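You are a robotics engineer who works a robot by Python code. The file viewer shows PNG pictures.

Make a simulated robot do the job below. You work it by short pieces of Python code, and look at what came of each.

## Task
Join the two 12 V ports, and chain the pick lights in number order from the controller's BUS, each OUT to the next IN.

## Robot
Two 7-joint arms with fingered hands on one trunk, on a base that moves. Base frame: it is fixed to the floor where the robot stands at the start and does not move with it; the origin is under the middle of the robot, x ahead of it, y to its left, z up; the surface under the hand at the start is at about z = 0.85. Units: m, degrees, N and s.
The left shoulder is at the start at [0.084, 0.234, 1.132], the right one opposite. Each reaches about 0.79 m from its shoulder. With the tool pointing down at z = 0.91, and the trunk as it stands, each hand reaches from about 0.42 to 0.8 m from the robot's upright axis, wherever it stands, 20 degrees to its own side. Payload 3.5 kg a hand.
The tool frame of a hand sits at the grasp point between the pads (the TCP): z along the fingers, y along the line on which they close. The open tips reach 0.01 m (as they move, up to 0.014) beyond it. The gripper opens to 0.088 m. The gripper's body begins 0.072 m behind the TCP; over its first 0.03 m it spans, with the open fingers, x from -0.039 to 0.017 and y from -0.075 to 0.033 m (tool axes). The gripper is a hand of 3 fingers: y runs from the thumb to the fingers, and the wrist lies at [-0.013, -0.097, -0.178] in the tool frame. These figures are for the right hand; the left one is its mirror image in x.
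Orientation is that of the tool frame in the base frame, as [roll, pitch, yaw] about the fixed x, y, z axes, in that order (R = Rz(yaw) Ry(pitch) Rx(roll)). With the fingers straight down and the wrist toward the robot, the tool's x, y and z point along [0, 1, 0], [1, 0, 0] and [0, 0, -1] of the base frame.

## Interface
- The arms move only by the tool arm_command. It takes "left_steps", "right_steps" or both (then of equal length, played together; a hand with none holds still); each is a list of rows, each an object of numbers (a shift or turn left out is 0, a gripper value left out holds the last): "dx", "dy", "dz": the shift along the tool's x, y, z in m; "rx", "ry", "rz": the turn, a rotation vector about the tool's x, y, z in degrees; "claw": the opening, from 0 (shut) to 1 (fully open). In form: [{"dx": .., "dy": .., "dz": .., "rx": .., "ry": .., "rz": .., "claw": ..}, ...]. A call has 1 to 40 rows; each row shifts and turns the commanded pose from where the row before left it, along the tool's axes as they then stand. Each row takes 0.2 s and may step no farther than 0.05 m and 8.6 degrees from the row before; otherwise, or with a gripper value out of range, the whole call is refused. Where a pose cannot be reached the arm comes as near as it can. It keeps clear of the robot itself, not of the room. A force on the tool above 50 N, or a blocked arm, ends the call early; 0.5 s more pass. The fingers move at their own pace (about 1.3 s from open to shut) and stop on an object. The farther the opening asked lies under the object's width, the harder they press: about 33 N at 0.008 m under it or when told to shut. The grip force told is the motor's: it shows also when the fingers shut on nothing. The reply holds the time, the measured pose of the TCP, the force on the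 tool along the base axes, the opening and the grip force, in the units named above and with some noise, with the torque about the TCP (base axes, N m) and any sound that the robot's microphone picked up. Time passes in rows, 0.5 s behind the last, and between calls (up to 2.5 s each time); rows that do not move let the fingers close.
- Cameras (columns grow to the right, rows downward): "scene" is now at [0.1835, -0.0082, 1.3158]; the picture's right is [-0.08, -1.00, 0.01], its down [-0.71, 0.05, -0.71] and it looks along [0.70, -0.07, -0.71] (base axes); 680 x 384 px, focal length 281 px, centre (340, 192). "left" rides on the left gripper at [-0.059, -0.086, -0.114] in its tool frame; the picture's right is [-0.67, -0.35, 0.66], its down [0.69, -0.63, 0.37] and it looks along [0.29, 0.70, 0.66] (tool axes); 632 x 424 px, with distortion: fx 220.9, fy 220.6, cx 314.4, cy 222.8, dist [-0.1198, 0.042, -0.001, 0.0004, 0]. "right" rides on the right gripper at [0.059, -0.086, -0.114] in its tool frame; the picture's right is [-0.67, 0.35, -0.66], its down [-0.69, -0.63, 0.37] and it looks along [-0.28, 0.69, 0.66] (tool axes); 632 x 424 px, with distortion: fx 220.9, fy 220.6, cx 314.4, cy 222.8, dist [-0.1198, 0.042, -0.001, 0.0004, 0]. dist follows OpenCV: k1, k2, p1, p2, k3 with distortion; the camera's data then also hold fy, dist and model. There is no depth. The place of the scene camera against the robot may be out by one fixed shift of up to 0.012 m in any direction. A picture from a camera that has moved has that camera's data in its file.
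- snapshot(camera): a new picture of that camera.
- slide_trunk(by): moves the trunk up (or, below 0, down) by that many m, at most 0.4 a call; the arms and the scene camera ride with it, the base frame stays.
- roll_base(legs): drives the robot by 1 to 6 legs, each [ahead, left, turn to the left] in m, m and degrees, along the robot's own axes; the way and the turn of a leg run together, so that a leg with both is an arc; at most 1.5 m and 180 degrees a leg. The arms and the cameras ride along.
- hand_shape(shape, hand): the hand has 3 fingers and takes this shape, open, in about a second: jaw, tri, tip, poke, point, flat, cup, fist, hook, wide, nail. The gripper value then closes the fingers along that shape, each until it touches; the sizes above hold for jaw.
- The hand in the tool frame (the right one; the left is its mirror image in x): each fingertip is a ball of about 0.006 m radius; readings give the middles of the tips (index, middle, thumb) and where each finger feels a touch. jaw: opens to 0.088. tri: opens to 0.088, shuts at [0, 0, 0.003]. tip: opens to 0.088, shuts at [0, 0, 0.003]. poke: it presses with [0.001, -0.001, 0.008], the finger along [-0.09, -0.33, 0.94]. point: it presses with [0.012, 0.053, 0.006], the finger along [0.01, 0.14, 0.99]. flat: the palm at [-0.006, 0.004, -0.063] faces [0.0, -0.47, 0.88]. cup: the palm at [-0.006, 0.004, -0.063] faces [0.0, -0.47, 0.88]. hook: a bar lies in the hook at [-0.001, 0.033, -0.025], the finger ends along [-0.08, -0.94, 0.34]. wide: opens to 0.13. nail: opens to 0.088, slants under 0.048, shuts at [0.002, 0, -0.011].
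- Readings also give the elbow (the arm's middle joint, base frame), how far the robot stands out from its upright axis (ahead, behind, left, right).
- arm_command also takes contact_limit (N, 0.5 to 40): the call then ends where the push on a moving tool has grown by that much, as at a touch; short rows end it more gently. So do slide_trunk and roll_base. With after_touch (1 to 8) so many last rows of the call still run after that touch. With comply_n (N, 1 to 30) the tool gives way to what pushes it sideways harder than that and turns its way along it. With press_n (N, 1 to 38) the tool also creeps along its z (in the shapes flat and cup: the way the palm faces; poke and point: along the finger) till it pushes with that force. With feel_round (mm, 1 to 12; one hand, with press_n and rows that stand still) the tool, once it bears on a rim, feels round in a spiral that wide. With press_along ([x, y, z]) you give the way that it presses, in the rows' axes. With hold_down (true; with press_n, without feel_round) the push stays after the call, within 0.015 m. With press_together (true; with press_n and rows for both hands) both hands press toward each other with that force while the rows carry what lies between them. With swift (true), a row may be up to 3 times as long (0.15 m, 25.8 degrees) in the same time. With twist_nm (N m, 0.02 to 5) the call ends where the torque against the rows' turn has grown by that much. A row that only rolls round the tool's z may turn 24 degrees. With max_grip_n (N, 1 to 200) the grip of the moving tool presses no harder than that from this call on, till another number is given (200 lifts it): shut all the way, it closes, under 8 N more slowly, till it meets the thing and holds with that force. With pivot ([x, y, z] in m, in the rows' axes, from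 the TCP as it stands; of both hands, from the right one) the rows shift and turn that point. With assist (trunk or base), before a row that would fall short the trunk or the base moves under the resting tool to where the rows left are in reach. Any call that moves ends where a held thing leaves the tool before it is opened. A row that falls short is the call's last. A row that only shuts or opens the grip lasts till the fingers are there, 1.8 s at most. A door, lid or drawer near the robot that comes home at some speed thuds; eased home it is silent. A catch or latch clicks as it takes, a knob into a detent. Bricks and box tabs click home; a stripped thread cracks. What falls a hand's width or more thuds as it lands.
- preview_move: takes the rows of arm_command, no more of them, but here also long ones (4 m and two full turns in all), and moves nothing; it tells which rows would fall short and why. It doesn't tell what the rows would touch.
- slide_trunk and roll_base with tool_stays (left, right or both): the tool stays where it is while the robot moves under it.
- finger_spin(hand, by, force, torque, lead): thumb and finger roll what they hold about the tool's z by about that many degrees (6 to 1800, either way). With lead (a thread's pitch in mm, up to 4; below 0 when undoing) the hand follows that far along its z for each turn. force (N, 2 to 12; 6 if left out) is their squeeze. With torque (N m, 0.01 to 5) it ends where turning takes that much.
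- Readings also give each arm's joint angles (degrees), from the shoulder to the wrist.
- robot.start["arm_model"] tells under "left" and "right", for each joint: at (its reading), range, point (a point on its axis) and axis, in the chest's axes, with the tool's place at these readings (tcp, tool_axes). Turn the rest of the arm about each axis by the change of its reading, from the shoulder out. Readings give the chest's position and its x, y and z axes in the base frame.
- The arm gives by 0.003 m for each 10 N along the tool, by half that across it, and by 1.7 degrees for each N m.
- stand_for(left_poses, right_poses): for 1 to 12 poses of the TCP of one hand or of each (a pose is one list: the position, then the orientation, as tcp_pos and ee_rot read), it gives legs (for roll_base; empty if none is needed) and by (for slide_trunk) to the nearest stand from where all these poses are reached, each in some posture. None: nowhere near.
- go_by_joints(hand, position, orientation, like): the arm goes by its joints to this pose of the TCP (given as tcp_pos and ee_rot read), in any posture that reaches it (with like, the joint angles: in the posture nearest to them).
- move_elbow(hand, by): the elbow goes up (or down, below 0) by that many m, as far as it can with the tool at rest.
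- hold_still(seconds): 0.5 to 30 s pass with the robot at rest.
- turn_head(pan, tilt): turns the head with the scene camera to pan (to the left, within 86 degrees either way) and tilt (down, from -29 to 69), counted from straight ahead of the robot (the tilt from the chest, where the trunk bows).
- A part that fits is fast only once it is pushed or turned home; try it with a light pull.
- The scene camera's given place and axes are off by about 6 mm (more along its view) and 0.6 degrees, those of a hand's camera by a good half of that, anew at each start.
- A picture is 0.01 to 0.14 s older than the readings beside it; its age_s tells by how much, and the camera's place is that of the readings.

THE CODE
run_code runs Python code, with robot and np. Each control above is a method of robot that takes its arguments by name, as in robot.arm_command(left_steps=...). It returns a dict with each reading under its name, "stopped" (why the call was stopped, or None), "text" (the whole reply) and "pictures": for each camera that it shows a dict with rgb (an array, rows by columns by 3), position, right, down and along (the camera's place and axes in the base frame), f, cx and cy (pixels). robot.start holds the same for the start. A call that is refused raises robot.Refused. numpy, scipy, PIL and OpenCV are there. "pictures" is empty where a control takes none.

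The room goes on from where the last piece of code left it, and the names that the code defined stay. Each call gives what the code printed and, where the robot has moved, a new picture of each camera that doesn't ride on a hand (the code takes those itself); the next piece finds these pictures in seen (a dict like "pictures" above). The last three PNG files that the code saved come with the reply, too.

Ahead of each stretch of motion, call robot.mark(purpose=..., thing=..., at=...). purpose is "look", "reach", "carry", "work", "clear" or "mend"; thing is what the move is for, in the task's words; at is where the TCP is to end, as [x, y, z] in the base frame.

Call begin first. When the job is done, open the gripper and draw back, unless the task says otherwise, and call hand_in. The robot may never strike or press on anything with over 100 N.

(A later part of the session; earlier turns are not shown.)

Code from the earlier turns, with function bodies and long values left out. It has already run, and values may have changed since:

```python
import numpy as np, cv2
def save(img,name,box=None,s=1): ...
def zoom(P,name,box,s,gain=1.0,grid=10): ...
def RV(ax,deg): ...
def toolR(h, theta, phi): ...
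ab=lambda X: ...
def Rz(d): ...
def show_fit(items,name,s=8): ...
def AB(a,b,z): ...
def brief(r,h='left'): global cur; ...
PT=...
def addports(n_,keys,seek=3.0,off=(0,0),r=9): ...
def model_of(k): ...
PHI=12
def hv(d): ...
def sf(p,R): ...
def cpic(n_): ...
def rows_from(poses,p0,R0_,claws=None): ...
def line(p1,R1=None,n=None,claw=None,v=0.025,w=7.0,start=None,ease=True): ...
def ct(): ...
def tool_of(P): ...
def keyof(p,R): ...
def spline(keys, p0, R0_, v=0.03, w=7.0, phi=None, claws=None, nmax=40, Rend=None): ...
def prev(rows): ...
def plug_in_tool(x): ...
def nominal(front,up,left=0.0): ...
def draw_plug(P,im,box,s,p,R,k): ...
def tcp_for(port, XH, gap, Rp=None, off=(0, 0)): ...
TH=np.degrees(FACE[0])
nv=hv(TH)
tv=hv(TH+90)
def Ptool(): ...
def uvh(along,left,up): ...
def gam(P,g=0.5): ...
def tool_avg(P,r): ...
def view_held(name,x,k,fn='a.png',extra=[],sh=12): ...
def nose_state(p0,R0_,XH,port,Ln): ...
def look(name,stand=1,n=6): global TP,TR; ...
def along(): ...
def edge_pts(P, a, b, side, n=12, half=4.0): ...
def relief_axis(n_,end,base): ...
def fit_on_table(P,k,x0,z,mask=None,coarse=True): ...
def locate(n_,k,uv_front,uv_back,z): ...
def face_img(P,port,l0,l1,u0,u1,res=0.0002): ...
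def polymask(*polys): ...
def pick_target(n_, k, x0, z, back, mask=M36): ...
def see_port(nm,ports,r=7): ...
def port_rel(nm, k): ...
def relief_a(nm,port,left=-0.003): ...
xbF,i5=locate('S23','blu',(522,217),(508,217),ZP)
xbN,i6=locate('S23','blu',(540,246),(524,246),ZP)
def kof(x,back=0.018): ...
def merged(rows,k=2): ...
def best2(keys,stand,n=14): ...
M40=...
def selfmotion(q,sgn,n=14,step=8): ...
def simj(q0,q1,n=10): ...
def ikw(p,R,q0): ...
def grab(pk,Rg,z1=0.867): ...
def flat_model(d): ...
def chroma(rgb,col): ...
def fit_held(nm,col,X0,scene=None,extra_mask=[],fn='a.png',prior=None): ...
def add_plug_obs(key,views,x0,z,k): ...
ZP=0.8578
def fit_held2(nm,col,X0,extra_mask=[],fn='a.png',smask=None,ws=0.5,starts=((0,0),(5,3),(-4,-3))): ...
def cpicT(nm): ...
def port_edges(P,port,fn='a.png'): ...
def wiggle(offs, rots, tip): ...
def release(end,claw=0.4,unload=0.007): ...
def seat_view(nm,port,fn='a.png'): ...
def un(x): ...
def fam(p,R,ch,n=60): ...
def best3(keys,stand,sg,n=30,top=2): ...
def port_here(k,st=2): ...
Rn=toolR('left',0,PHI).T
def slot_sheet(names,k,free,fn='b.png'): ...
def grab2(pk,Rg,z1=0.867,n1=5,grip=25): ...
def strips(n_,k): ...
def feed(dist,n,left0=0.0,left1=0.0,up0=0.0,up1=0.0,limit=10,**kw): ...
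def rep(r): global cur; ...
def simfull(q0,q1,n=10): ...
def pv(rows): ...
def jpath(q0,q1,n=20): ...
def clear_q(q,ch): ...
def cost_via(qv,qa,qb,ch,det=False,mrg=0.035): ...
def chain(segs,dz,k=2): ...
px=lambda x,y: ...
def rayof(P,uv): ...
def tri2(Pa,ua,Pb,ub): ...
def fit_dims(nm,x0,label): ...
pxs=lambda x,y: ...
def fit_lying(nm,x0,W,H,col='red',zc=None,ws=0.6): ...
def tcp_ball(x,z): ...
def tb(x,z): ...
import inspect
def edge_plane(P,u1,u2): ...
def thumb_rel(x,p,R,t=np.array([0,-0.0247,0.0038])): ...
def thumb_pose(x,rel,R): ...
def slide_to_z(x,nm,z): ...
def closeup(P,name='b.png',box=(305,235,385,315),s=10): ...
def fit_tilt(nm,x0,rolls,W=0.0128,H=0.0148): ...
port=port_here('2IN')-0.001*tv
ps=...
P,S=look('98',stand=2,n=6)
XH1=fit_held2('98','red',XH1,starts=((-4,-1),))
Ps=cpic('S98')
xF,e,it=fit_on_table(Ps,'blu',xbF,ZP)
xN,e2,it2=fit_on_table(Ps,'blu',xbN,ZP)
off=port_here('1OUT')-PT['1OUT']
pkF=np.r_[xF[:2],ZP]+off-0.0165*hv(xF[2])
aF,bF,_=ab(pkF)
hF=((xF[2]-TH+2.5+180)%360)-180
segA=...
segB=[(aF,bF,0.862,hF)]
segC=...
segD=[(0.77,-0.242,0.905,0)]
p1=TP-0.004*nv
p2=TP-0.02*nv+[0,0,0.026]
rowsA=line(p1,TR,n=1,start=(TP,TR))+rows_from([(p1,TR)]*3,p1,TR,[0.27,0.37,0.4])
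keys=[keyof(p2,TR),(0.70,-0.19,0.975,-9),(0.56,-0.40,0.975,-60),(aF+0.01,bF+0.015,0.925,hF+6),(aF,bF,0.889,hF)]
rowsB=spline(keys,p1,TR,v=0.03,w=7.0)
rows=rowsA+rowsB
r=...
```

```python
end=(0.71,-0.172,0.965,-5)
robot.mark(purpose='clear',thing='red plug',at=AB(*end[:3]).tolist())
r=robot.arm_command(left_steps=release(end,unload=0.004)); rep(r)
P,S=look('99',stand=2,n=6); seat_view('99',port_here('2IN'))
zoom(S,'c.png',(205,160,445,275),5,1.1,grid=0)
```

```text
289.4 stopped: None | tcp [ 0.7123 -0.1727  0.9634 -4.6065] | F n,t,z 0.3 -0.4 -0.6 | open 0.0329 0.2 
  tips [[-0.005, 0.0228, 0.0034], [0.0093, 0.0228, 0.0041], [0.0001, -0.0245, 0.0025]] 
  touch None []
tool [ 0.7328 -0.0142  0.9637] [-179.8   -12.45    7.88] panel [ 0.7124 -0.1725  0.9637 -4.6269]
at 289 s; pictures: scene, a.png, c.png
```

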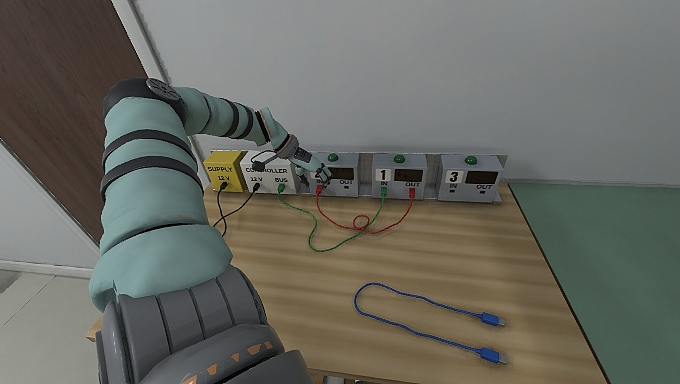

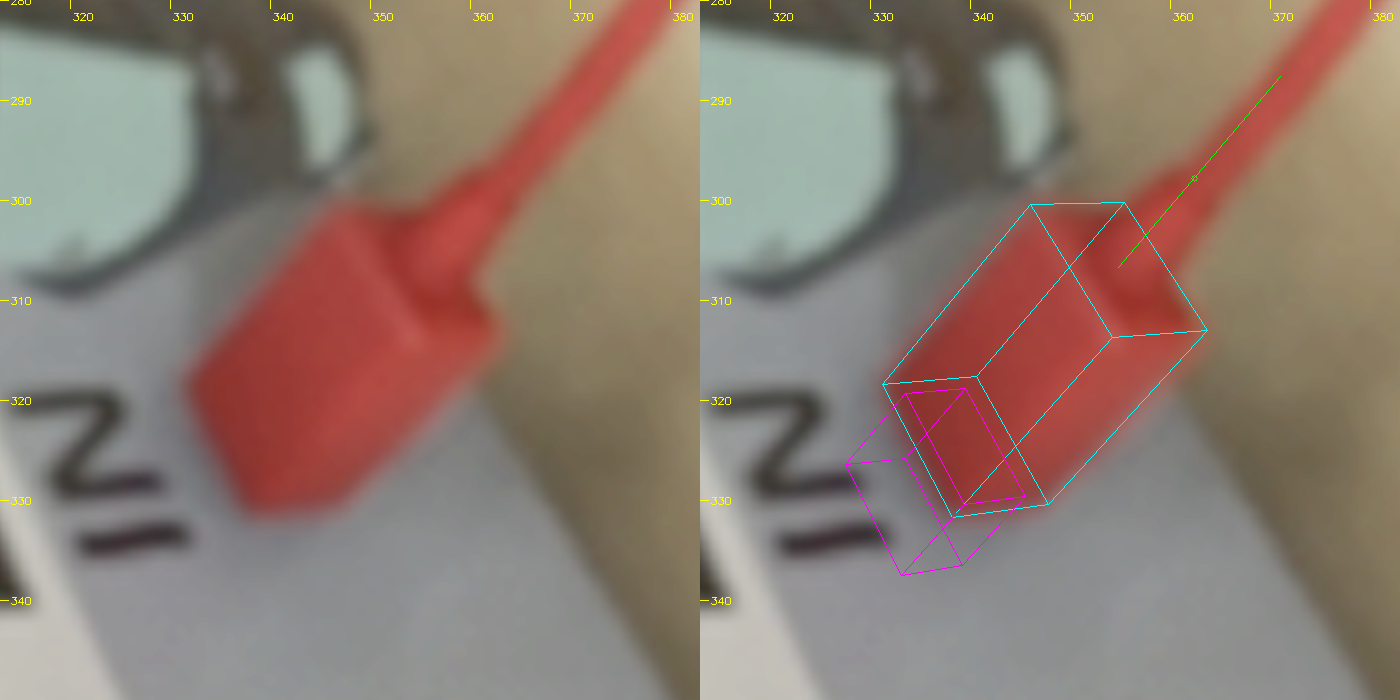

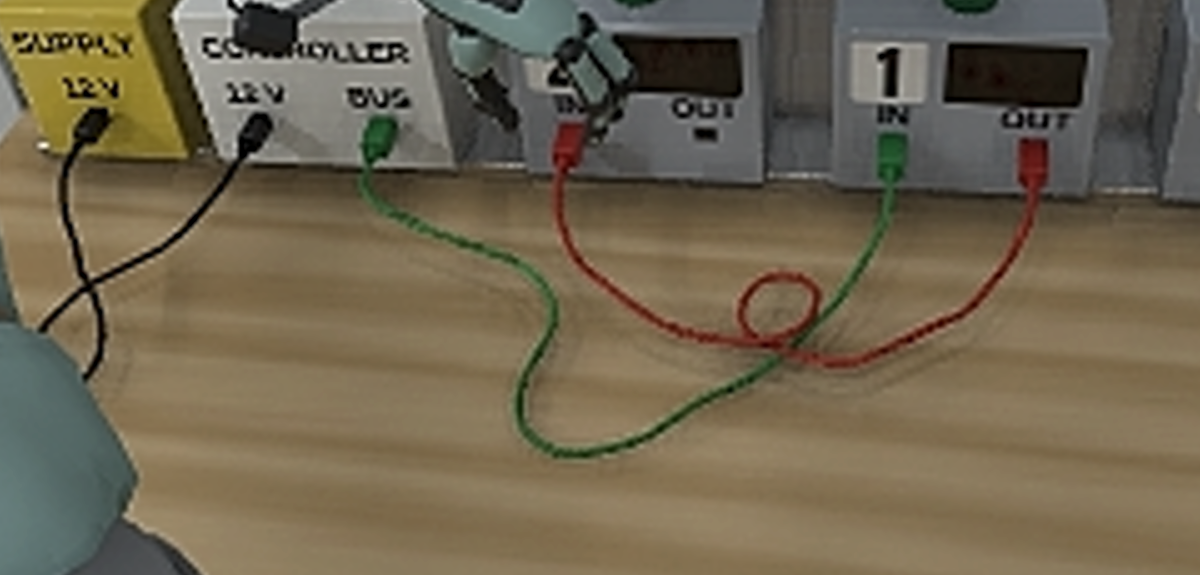

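```python
keys=[(0.66,-0.25,0.975,-24),(0.55,-0.41,0.97,-63),(aF+0.012,bF+0.018,0.922,hF+6),(aF,bF,0.889,hF)]
rows=spline(keys,TP,TR,v=0.033,w=7.0)
if pv(rows):
    robot.mark(purpose='reach',thing='far blue plug',at=AB(aF,bF,0.8615).tolist())
    r=robot.arm_command(left_steps=rows); brief(r)
    P,S=look('100',stand=2,n=8); closeup(P,box=(290,205,400,315),s=8)
    x0=np.r_[xF[:2]+off[:2],xF[2]]
    x,pk=pick_target('100','blu',x0,ZP,0.0165,M40); print(ab(np.r_[x[:2],ZP]),x[2]-TH,ab(pk))
```

```text
19 every row is in reach
{'stopped': None, 'time_s': 294.2, 'left_tcp_pos': [0.5507, -0.4587, 0.8919], 'left_ee_rot': [180.0, -12.2, -89.6], 'left_wrist_force': [0.4, 0.6, -0.4], 'left_ft_torque': [0.0, -0.02, -0.03], 'left_opening': 0.0329, 'left_finger_force': 0.1, 'left_joint angles': [58.1, 50.5, -57.6, 83.6, -100.4, 101.0, 37.2], 'left_elbow': [0.5528, -0.159, 1.1086]}
   left joints allow a turn about the tool's z of : [180.0, -110.0]
tool [ 0.5513 -0.4584  0.8915] [179.93 -12.22 -89.6 ] panel [   0.4389   -0.5669    0.8915 -102.1059]
front [  0.5525  -0.4768 -92.4094] shift [ 1.7 -0.8] -0.2 res 3.4
[ 0.4361 -0.5851  0.8578] -104.91593126565817 [ 0.4404 -0.5691  0.8578]
at 294 s; pictures: scene, b.png, a.png
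```

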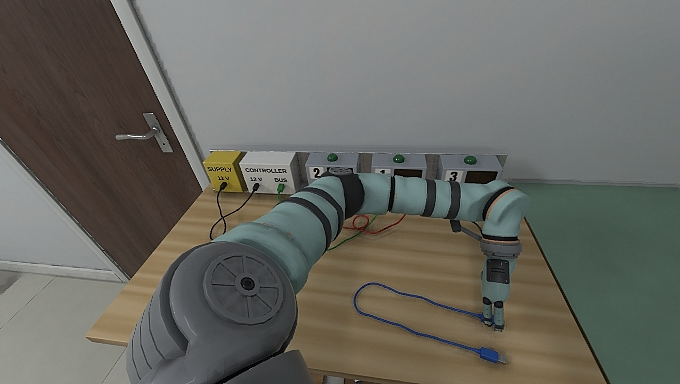

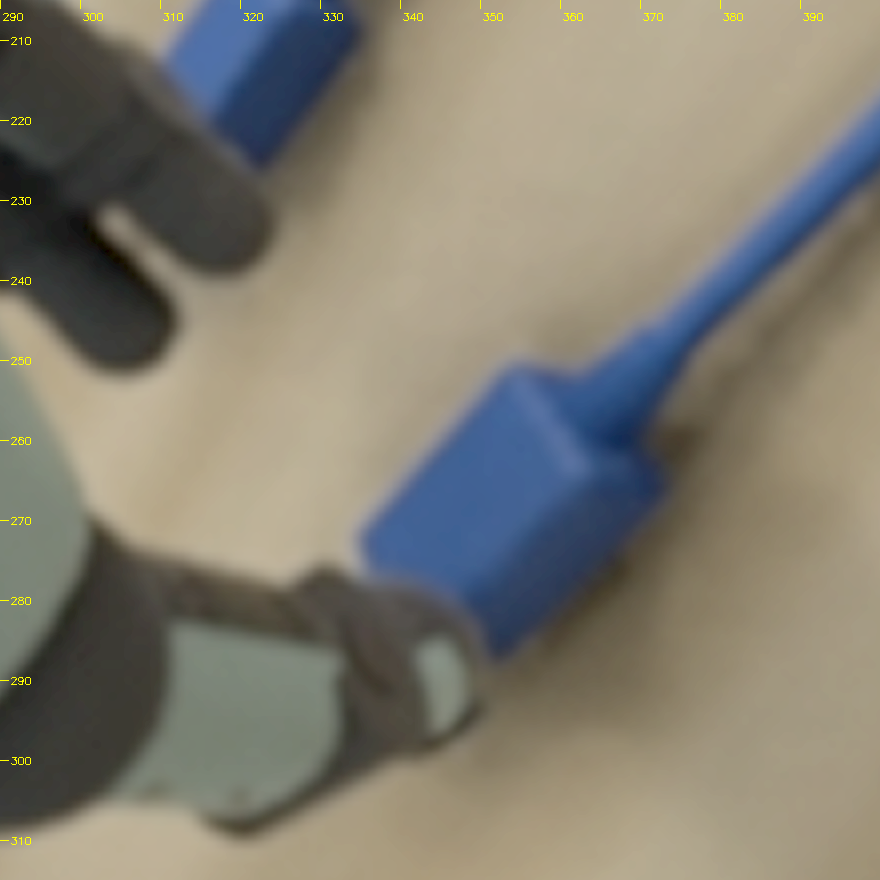

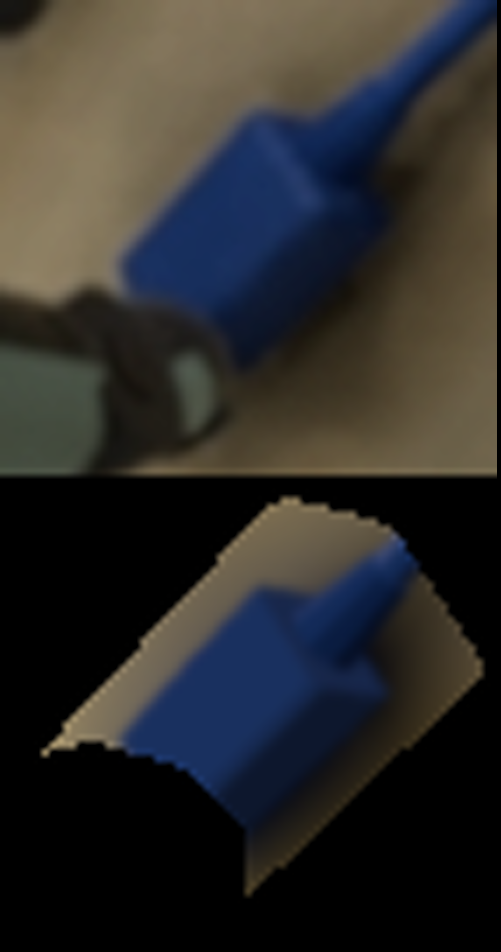

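```python
Rg=toolR('left',x[2]+2.5,PHI); pg=pk+0.0007*hv(x[2]+90)+0.0005*hv(x[2])
robot.mark(purpose='reach',thing='far blue plug',at=np.r_[pg[:2],0.8615].tolist())
r=grab2(pg,Rg,n1=4,grip=18)
P,S=look('101',stand=2,n=6); closeup(P,box=(290,205,400,315),s=8)
XH=np.r_[Rn@[0.016,-0.0024,-0.0012],-3.8,0,0]
XH1=fit_held2('101','blu',XH,ws=0.01)
d=np.r_[x[:2],ZP]-TP; print('front from table fit',(Rn.T@(TR.T@d)*1000).round(1))
```

```text
{'stopped': None, 'time_s': 299.0, 'left_tcp_pos': [0.5522, -0.461, 0.862], 'left_ee_rot': [-179.7, -12.0, -90.2], 'left_wrist_force': [-0.1, -0.3, -0.6], 'left_ft_torque': [0.0, -0.02, 0.0], 'left_opening': 0.014, 'left_finger_force': 18.2, 'left_joint angles': [57.3, 47.8, -59.6, 79.3, -101.4, 99.2, 34.6], 'left_elbow': [0.5441, -0.1711, 1.0945]}
   left_mean force : [0.09, 0.11, -0.03]
   left_touch : [[-0.0045, 0.0087, 0.0036], [0.0102, 0.009, 0.0029], [0.0002, -0.0071, 0.0015]]
   right_mean force : [-0.01, -0.03, 0.05]
   left joints allow a turn about the tool's z of : [180.0, -110.0]
   a touch in row 9; it went on from row 10 : 
[[-0.0053, 0.0121, 0.0027], [0.0102, 0.0126, 0.0034], [0.0004, -0.0109, 0.0017]]
tool [ 0.553  -0.4615  0.862 ] [-179.78  -12.02  -90.2 ] panel [   0.4399   -0.5702    0.862  -102.707 ]
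  front [15.7 -3.3 -3.4] tip [27.  -3.5 -2.9] ypr [-1.2  2.6 -2. ] scene off [0. 0. 0.] 1.449
  front [15.1 -1.8 -1.7] tip [26.4 -1.6 -0.8] ypr [ 0.6  4.7 -2.1] scene off [0. 0. 0.] 1.423
  front [14.9 -2.  -1.8] tip [26.2 -2.1 -1.1] ypr [-0.5  3.6  0.5] scene off [ 0.  0. -0.] 1.439
front from table fit [15.3 -0.4 -4.2]
at 299 s; pictures: scene, b.png, a.png
```

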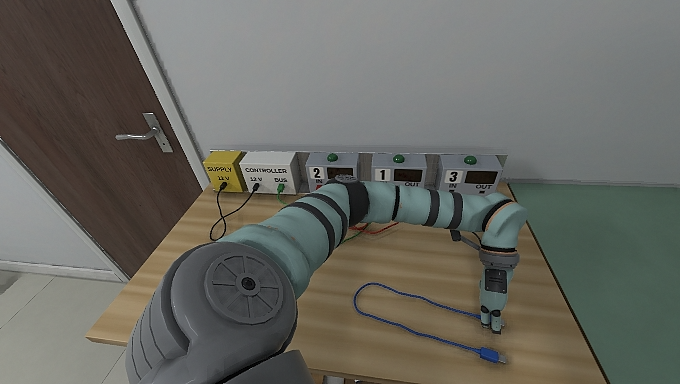

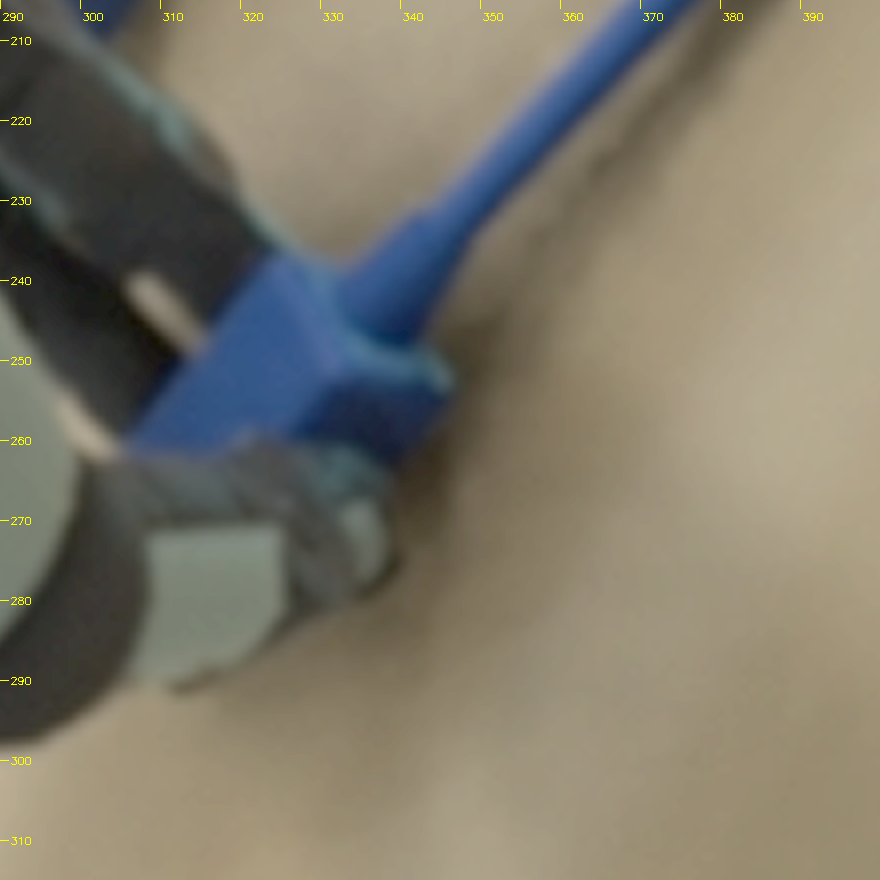

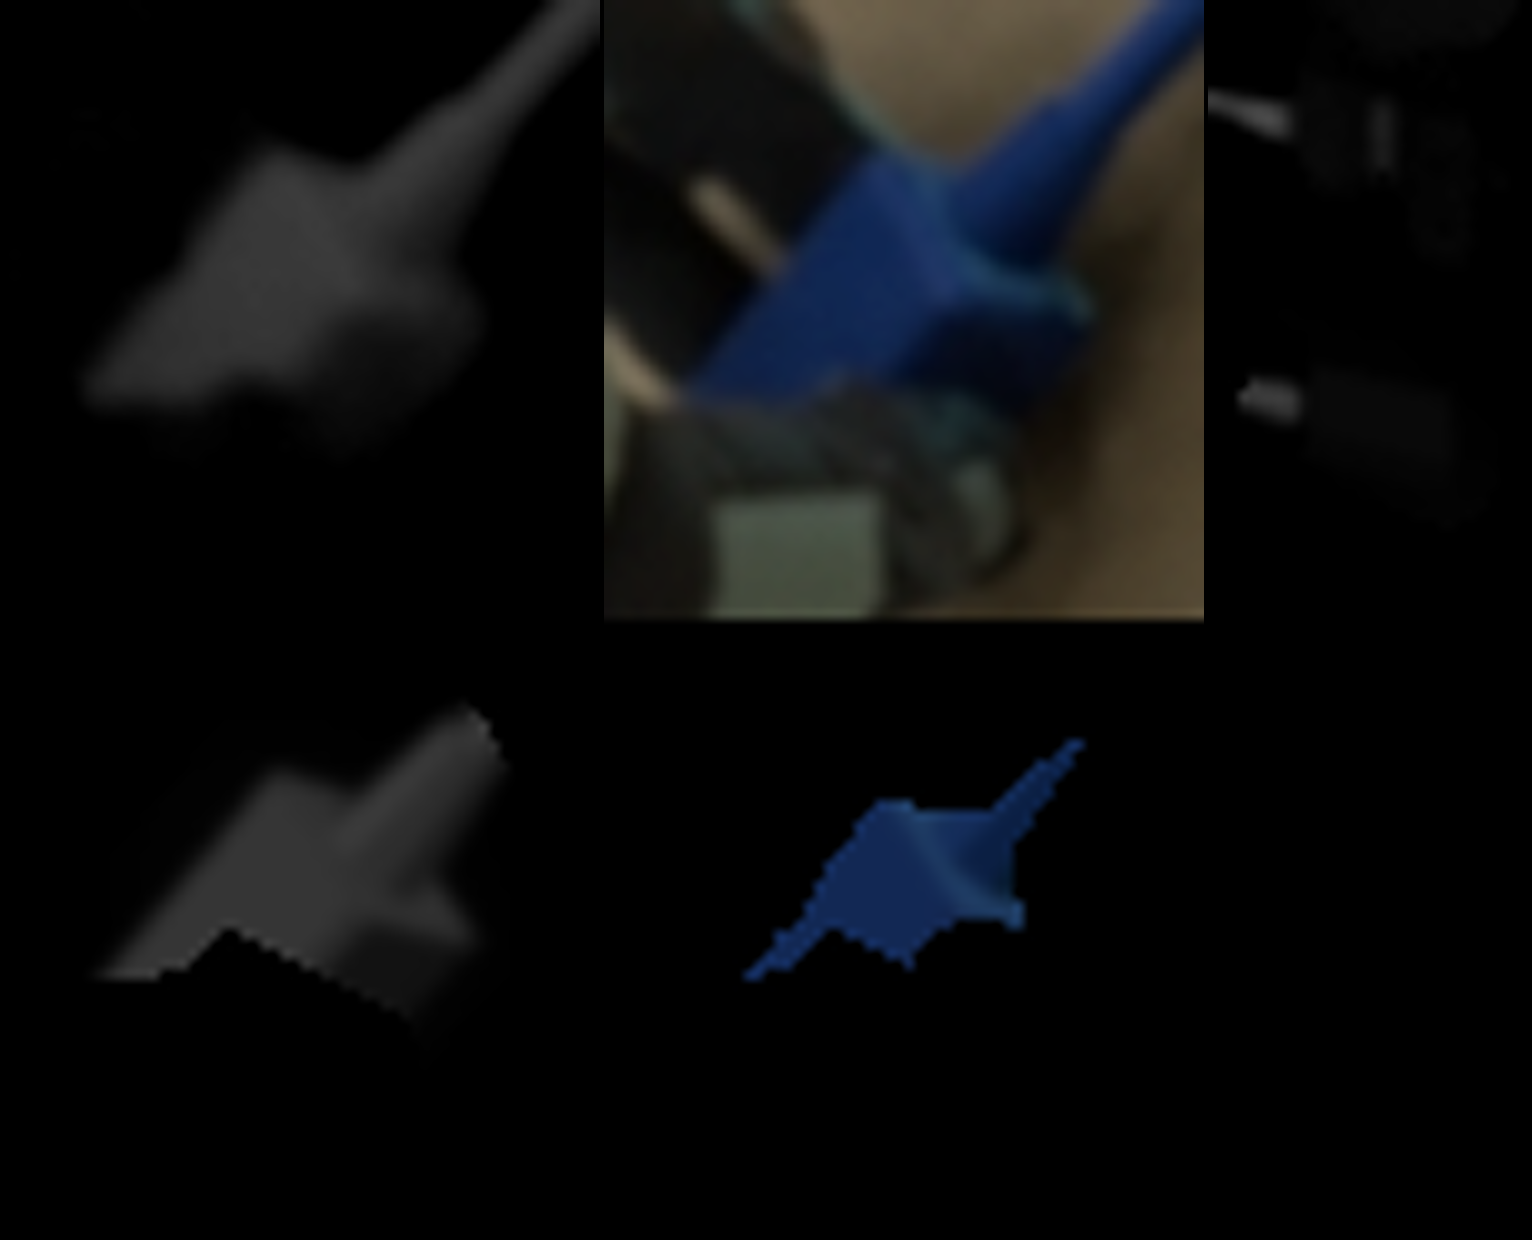

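```python
XH=np.r_[Rn@[0.015,-0.0021,-0.0015],-2.5,0.5,-1]
port=port_here('2OUT')-0.001*tv
pe,Re=tcp_for(port,XH,0.036,Rp=Rz(TH-2.5),off=(0,0.0003)); ke=keyof(pe,Re); print(ke)
keys=[(0.447,-0.568,0.895,-98),(0.53,-0.515,0.96,-72),(0.635,-0.375,0.975,-33),(0.693,-0.265,0.942,-6),tuple(ke)]
rows=spline(keys,TP,TR,v=0.026,w=6.0,Rend=Re)
if pv(rows):
    robot.mark(purpose='carry',thing='blue plug to the OUT port of light 2',at=pe.tolist())
    r=robot.arm_command(left_steps=rows); brief(r); print(r['left_fingertips'])
    P,S=look('102',stand=2,n=8); closeup(P,box=(280,215,390,345),s=7)
    XH1=fit_held2('102','blu',XH); print(nose_state(TP,TR,XH1,port,0.0122))
    port_edges(cpicT('102'),port,fn='c.png')
```

```text
[ 0.73103507 -0.24199643  0.90603637 -0.20820038]
23 every row is in reach
{'stopped': None, 'time_s': 304.7, 'left_tcp_pos': [0.767, -0.0788, 0.9059], 'left_ee_rot': [-179.0, -11.5, 12.1], 'left_wrist_force': [0.5, 0.7, -1.2], 'left_ft_torque': [0.0, 0.0, 0.02], 'left_opening': 0.0139, 'left_finger_force': 18.1, 'left_joint angles': [3.9, 87.8, -17.4, 71.5, -66.3, 57.0, 82.3], 'left_elbow': [0.4573, 0.0616, 1.1752]}
   left_touch : [[-0.0062, 0.0095, 0.0033], [0.0092, 0.0088, 0.0028], [-0.0006, -0.0063, 0.0026]]
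   left joints allow a turn about the tool's z of : [240.0, -30.0]
[[-0.0057, 0.0113, 0.0028], [0.0092, 0.0126, 0.0024], [-0.0008, -0.0111, 0.0013]]
tool [ 0.7668 -0.0787  0.9064] [-178.97  -11.51   12.12] panel [ 0.7315 -0.2429  0.9064 -0.3862]
  front [13.8 -1.7 -3.3] tip [25.  -2.7 -3.6] ypr [-4.9 -1.7 -1.8] scene off [ 0.1 -0.   0.1] 1.343
  front [13.6 -1.4 -2.7] tip [24.8 -2.3 -2.9] ypr [-4.5 -1.  -0.7] scene off [ 0.1 -0.2  0.1] 1.35
  front [14.  -2.4 -4. ] tip [25.2 -3.5 -4.5] ypr [-5.5 -2.5 -1.7] scene off [0.2 0.1 0.2] 1.351
tip: depth -24.6 left -1.6 up -1.6 mm; yaw -5.0 pitch -2.2
left edge 7.2 right edge -10.9 top 4.8 bottom -3.6
at 305 s; pictures: scene, b.png, a.png, c.png
```

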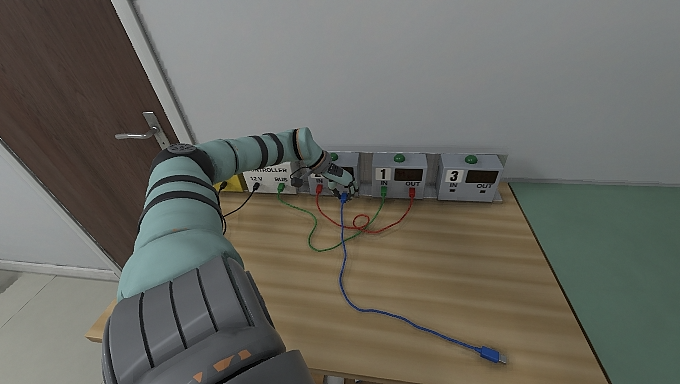

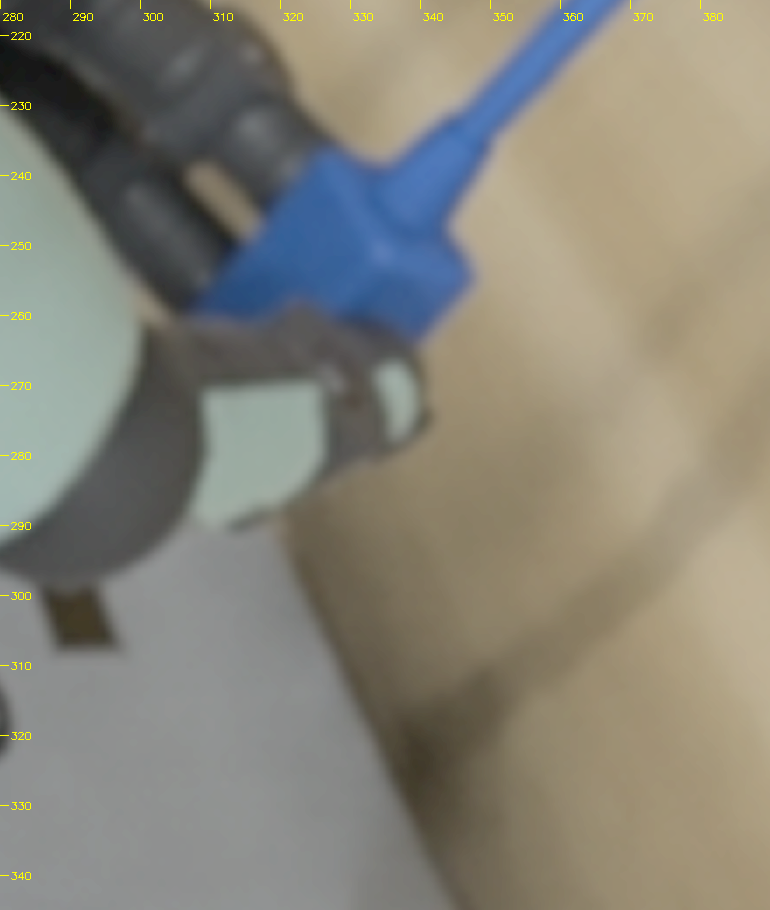

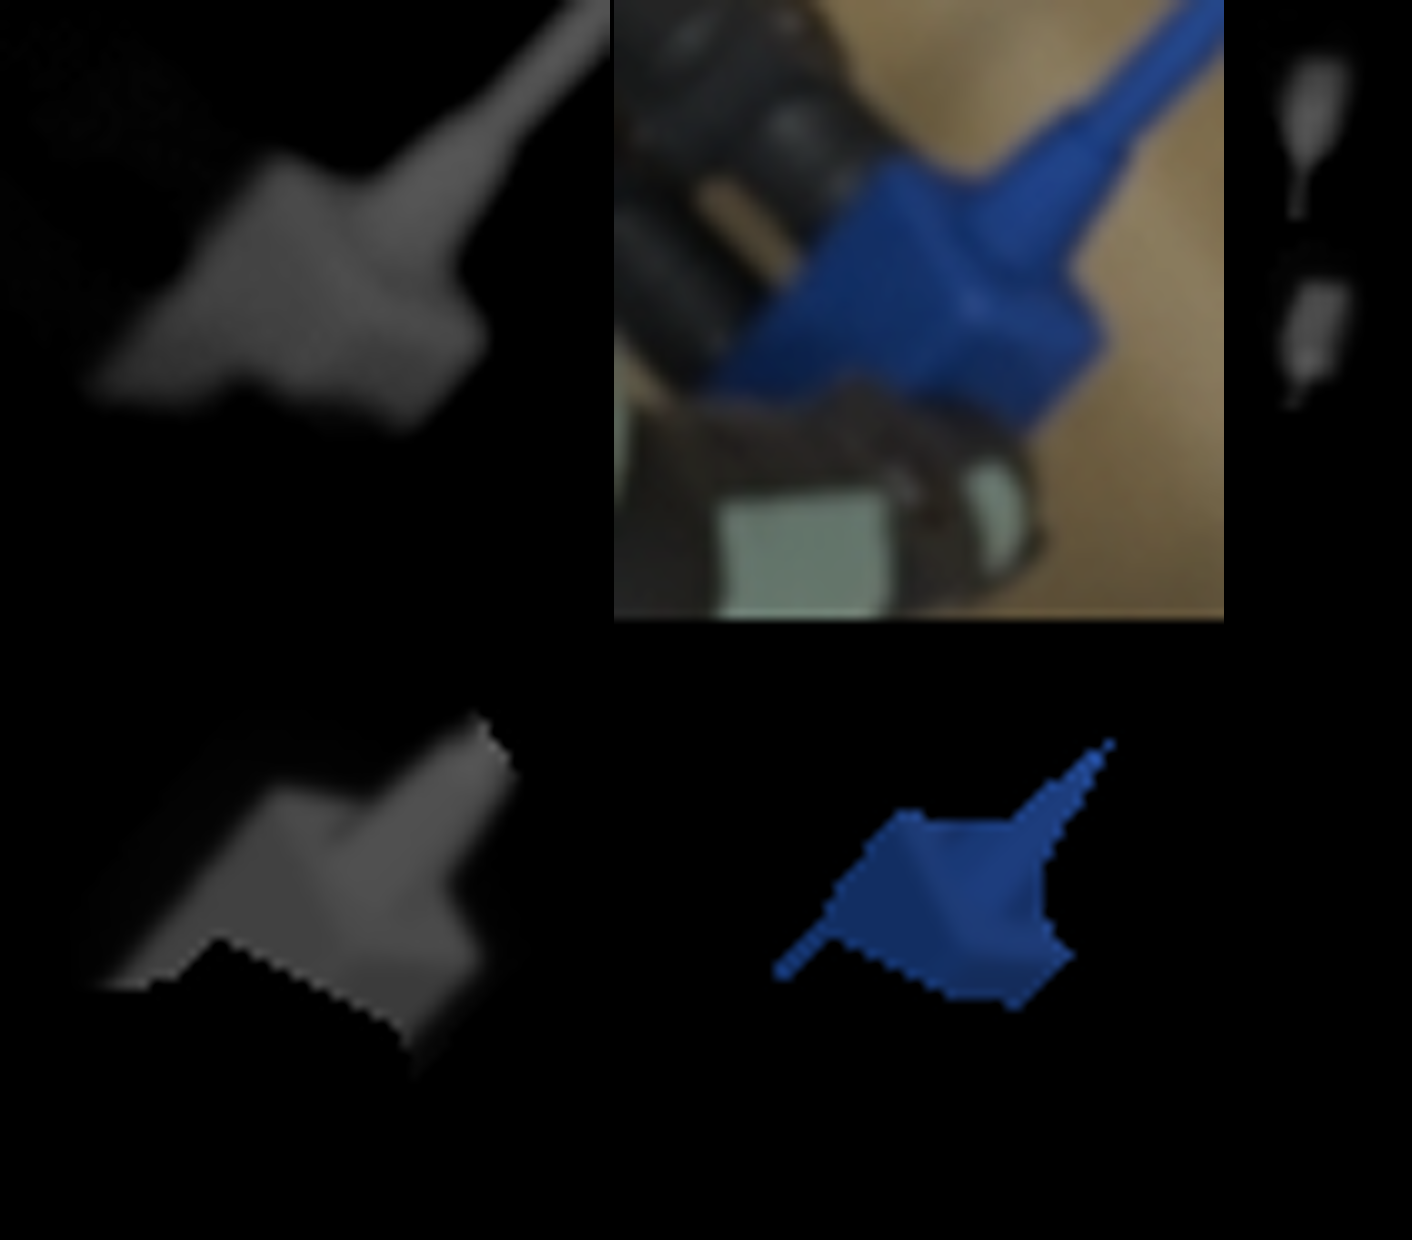

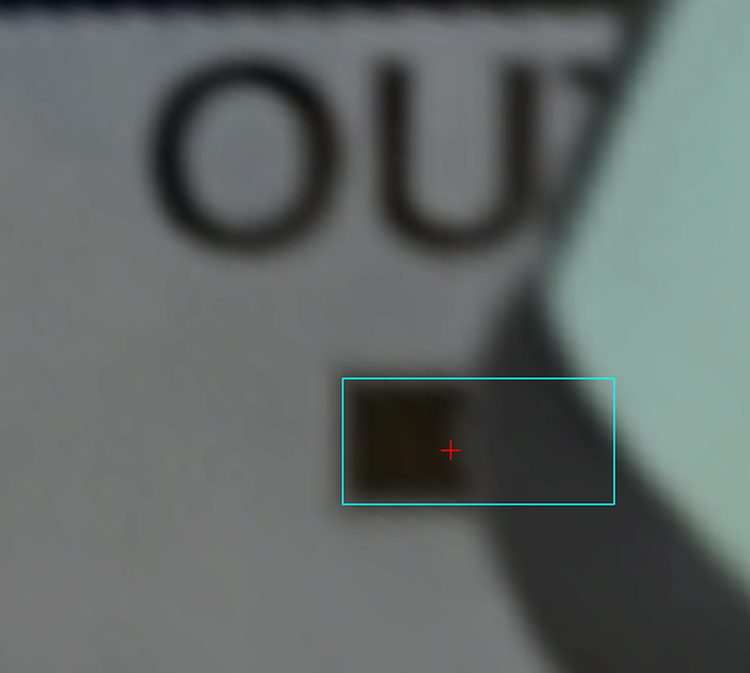

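```python
XH=XH1.copy()
def aim(XH,port,depth,left,up,dyaw=0,dpitch=0,droll=0):
    pp,Rp=plug_in_tool(XH); tip=pp+0.0122*Rp[:,0]
    R=RV([0,0,1],dyaw)@RV(tv,-dpitch)@RV(nv,droll)@TR
    return port+(depth*nv+left*tv+np.array([0,0,up]))/1000-R@tip,R
print('plug roll',np.degrees(np.arcsin((TR@plug_in_tool(XH)[1])[2,1])))
p1,R1=aim(XH,port,-1.2,-0.2,0.0,dyaw=1.5,dpitch=1.0)
robot.mark(purpose='carry',thing='blue plug to the OUT port of light 2',at=p1.tolist())
r=robot.arm_command(left_steps=line(p1,R1,n=5,start=(TP,TR)),contact_limit=3); rep(r)
P,S=look('103',stand=2,n=10); closeup(P,box=(280,215,390,345),s=7,name='c.png')
print(nose_state(TP,TR,XH,port,0.0122))
addports('S103',['3IN','3OUT']); addports('S99',['2OUT','3IN','3OUT'])
slot_sheet(['S99','S103'],'2OUT',['3IN','3OUT'])
XH1=fit_held2('103','blu',XH); print(nose_state(TP,TR,XH1,port,0.0122))
for n_,k in (('S103','2OUT'),('S99','2OUT')):
    im=face_img(cpic(n_),PT[k],-0.012,0.012,-0.010,0.010,0.001).astype(float).mean(2); print(n_,im[3:14,8:14].mean(1).round(0))
```

```text
plug roll -0.8593672531379114
306.1 stopped: None | tcp [ 0.7526 -0.2406  0.9068  1.4935] | F n,t,z -0.0 0.7 0.1 | open 0.0139 17.7 
  tips [[-0.0057, 0.0113, 0.0028], [0.0092, 0.0126, 0.0024], [-0.0008, -0.0111, 0.0013]] 
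  touch [[-0.0059, 0.0102, 0.0025], [0.0093, 0.0088, 0.0038], [-0.0015, -0.008, 0.0019]] []
tool [ 0.787  -0.0717  0.9064] [-178.83  -12.46   13.99] panel [ 0.7528 -0.2404  0.9064  1.4796]
tip: depth -3.3 left 1.7 up -1.2 mm; yaw -3.1 pitch -1.3
  front [13.7 -1.  -2.9] tip [25.  -1.7 -3.1] ypr [-3.5 -0.8 -2.7] scene off [ 0.5 -0.4  0.5] 1.42
  front [13.8 -1.6 -3.3] tip [25.  -2.5 -3.7] ypr [-4.5 -1.5 -2.1] scene off [ 0.4 -0.3  0.5] 1.404
  front [13.8 -1.8 -3.7] tip [25.1 -2.7 -4.2] ypr [-4.8 -2.2 -1.7] scene off [ 0.5 -0.1  0.5] 1.418
tip: depth -3.2 left 1.9 up -1.2 mm; yaw -2.8 pitch -1.2
S103 [53. 40. 31. 28. 31. 37. 42. 45. 47. 48. 47.]
S99 [116.  98.  73.  45.  19.   2.   0.   0.   2.  12.  26.]
at 306 s; pictures: scene, c.png, b.png, a.png
```

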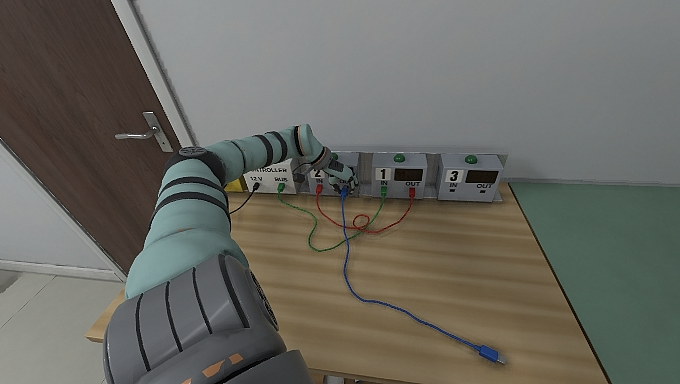

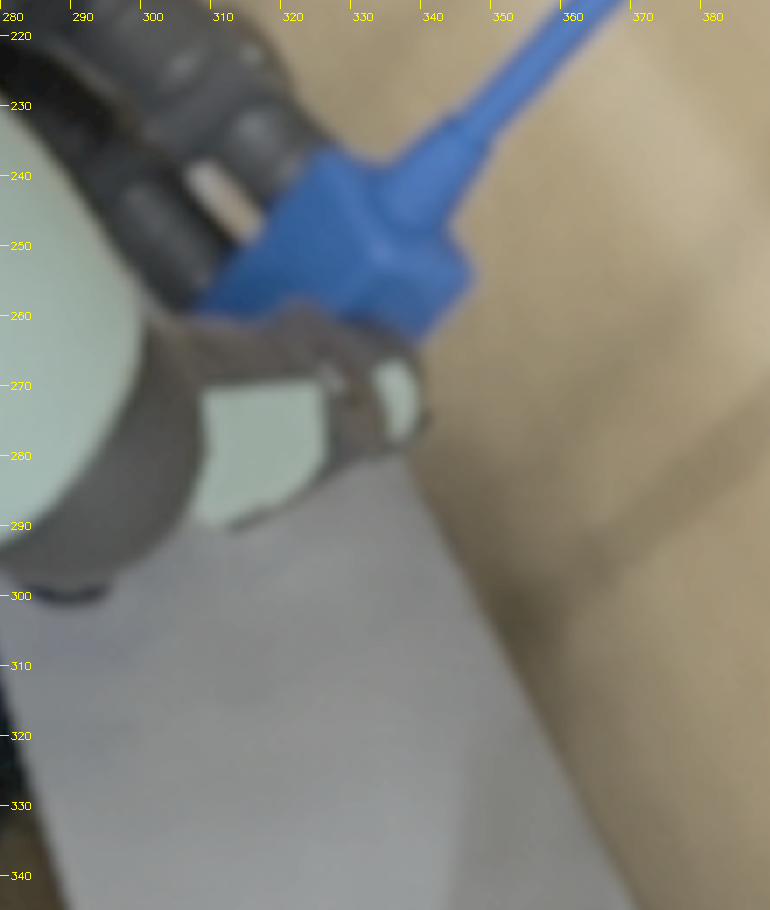

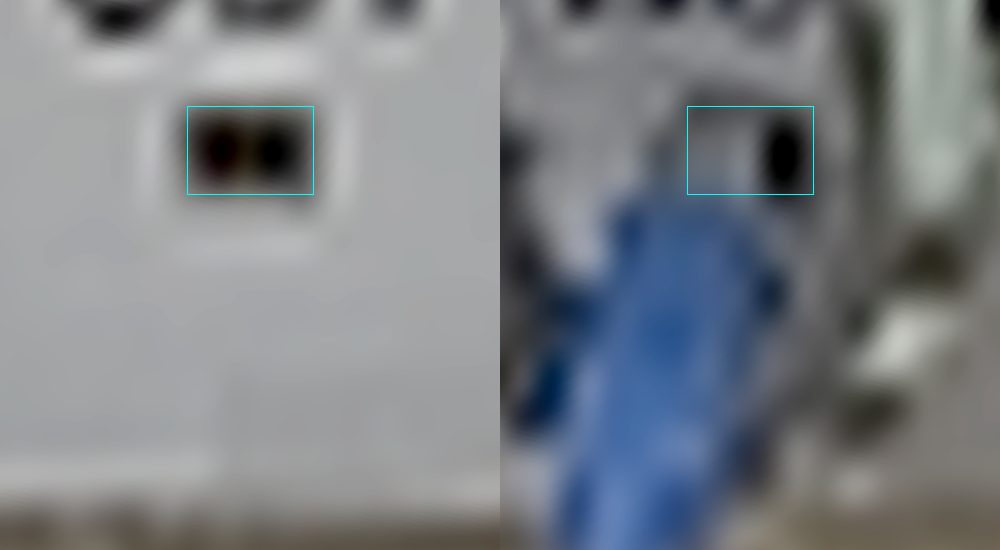

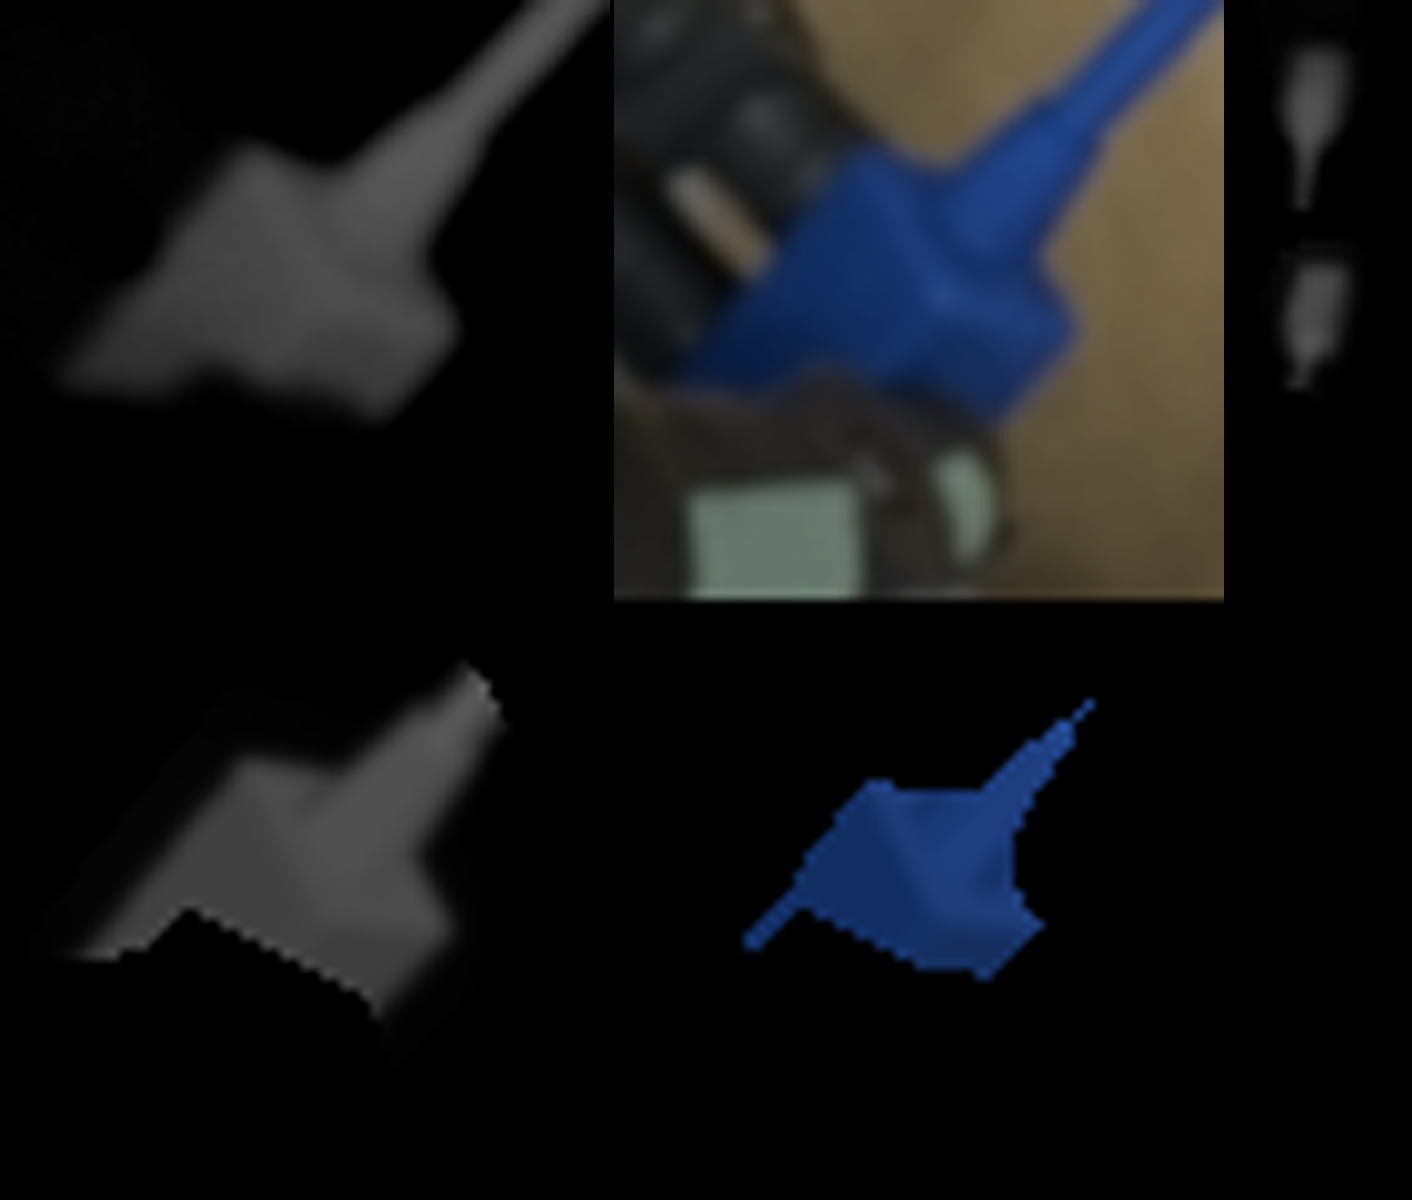

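```python
p1=TP+0.0022*nv-0.0028*tv
r=robot.arm_command(left_steps=line(p1,TR,n=3,start=(TP,TR),ease=False),contact_limit=3); rep(r)
P,S=look('104',stand=2,n=12)
print(nose_state(TP,TR,XH,port,0.0122))
slot_sheet(['S96','S103','S104'],'2OUT',['3IN','3OUT'])
ims=[face_img(gam(cpic(n_),0.6),PT[k],-0.02,0.02,-0.03,0.02,0.0001) for n_,k in (('S96','2IN'),('S103','2OUT'),('S104','2OUT'))]
for im in ims: cv2.rectangle(im,(200-63,200-44),(200+63,200+44),(0,255,255),1)
save(np.clip(np.hstack(ims)*1.2,0,255).astype(np.uint8),'b.png')
strips('S104','2OUT')
```

```text
307.1 stopped: None | tcp [ 0.7555 -0.2443  0.9073  1.4935] | F n,t,z -0.9 -0.1 -0.4 | open 0.0135 17.8 
  tips [[-0.0057, 0.0113, 0.0028], [0.0092, 0.0126, 0.0024], [-0.0008, -0.0111, 0.0013]] 
  touch [[-0.0064, 0.0092, 0.0038], [0.009, 0.0089, 0.0035], [-0.0009, -0.0071, 0.002]] []
tool [ 0.7903 -0.0749  0.9076] [-178.72  -12.49   13.99] panel [ 0.7553 -0.2443  0.9076  1.4793]
tip: depth -0.7 left -2.1 up 0.1 mm; yaw -3.1 pitch -1.3
[[60 61 65 69 71 70 67 65 64 63 59 54 52 50 51 54 55 55 55 56 56 56 54 53]
 [58 60 63 66 67 66 64 63 61 60 59 59 59 60 60 60 58 56 54 53 54 55 54 53]
 [58 59 62 64 64 62 59 57 56 56 57 59 60 61 61 60 57 53 50 50 52 54 55 54]
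 [57 59 61 63 61 57 53 51 51 52 53 54 55 55 56 54 51 48 45 47 51 54 55 56]
 [57 58 60 61 58 52 46 44 45 46 47 47 47 48 48 47 45 41 40 42 48 54 57 57]
 [57 57 60 60 54 46 40 37 39 41 41 41 40 41 42 42 39 34 32 37 45 53 58 59]
 [58 59 61 60 52 42 33 31 33 36 37 37 38 39 41 41 35 28 25 31 42 54 61 63]
 [59 61 65 62 52 39 28 25 30 34 36 37 38 41 43 42 33 23 19 27 41 54 63 65]
 [61 64 68 65 53 37 26 24 28 34 37 38 40 43 45 42 31 20 15 25 39 54 62 63]
 [63 67 70 65 51 36 25 23 29 34 37 39 41 43 44 40 30 18 15 23 39 51 55 51]
 [64 67 68 63 51 36 27 27 33 38 40 41 42 42 42 38 28 20 18 26 38 46 42 35]
 [64 65 65 59 49 38 32 33 38 42 43 43 42 41 39 34 29 23 23 29 38 39 31 17]
 [63 62 60 55 47 41 37 39 43 45 45 44 41 39 36 32 29 28 28 32 36 34 21 10]
 [63 59 55 48 44 42 42 44 46 46 46 44 41 38 35 32 31 31 32 33 34 30 22 16]
 [65 57 47 42 40 41 43 44 44 45 44 43 40 37 34 32 32 34 34 33 31 30 31 32]
 [68 55 42 35 35 39 41 42 42 42 42 42 40 37 35 34 34 35 35 32 30 33 41 50]
 [69 53 38 29 31 37 39 39 38 39 40 41 40 39 37 35 35 34 33 30 30 36 51 64]
 [67 51 33 26 30 36 39 39 38 38 39 40 40 39 38 36 33 31 30 29 32 41 55 67]
 [64 48 32 28 33 39 41 40 39 39 40 41 40 40 40 36 30 25 25 29 36 46 57 62]
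 [59 46 35 32 36 41 42 42 41 41 41 41 41 42 41 35 26 20 21 29 39 49 54 55]]
at 307 s; pictures: scene, b.png
```

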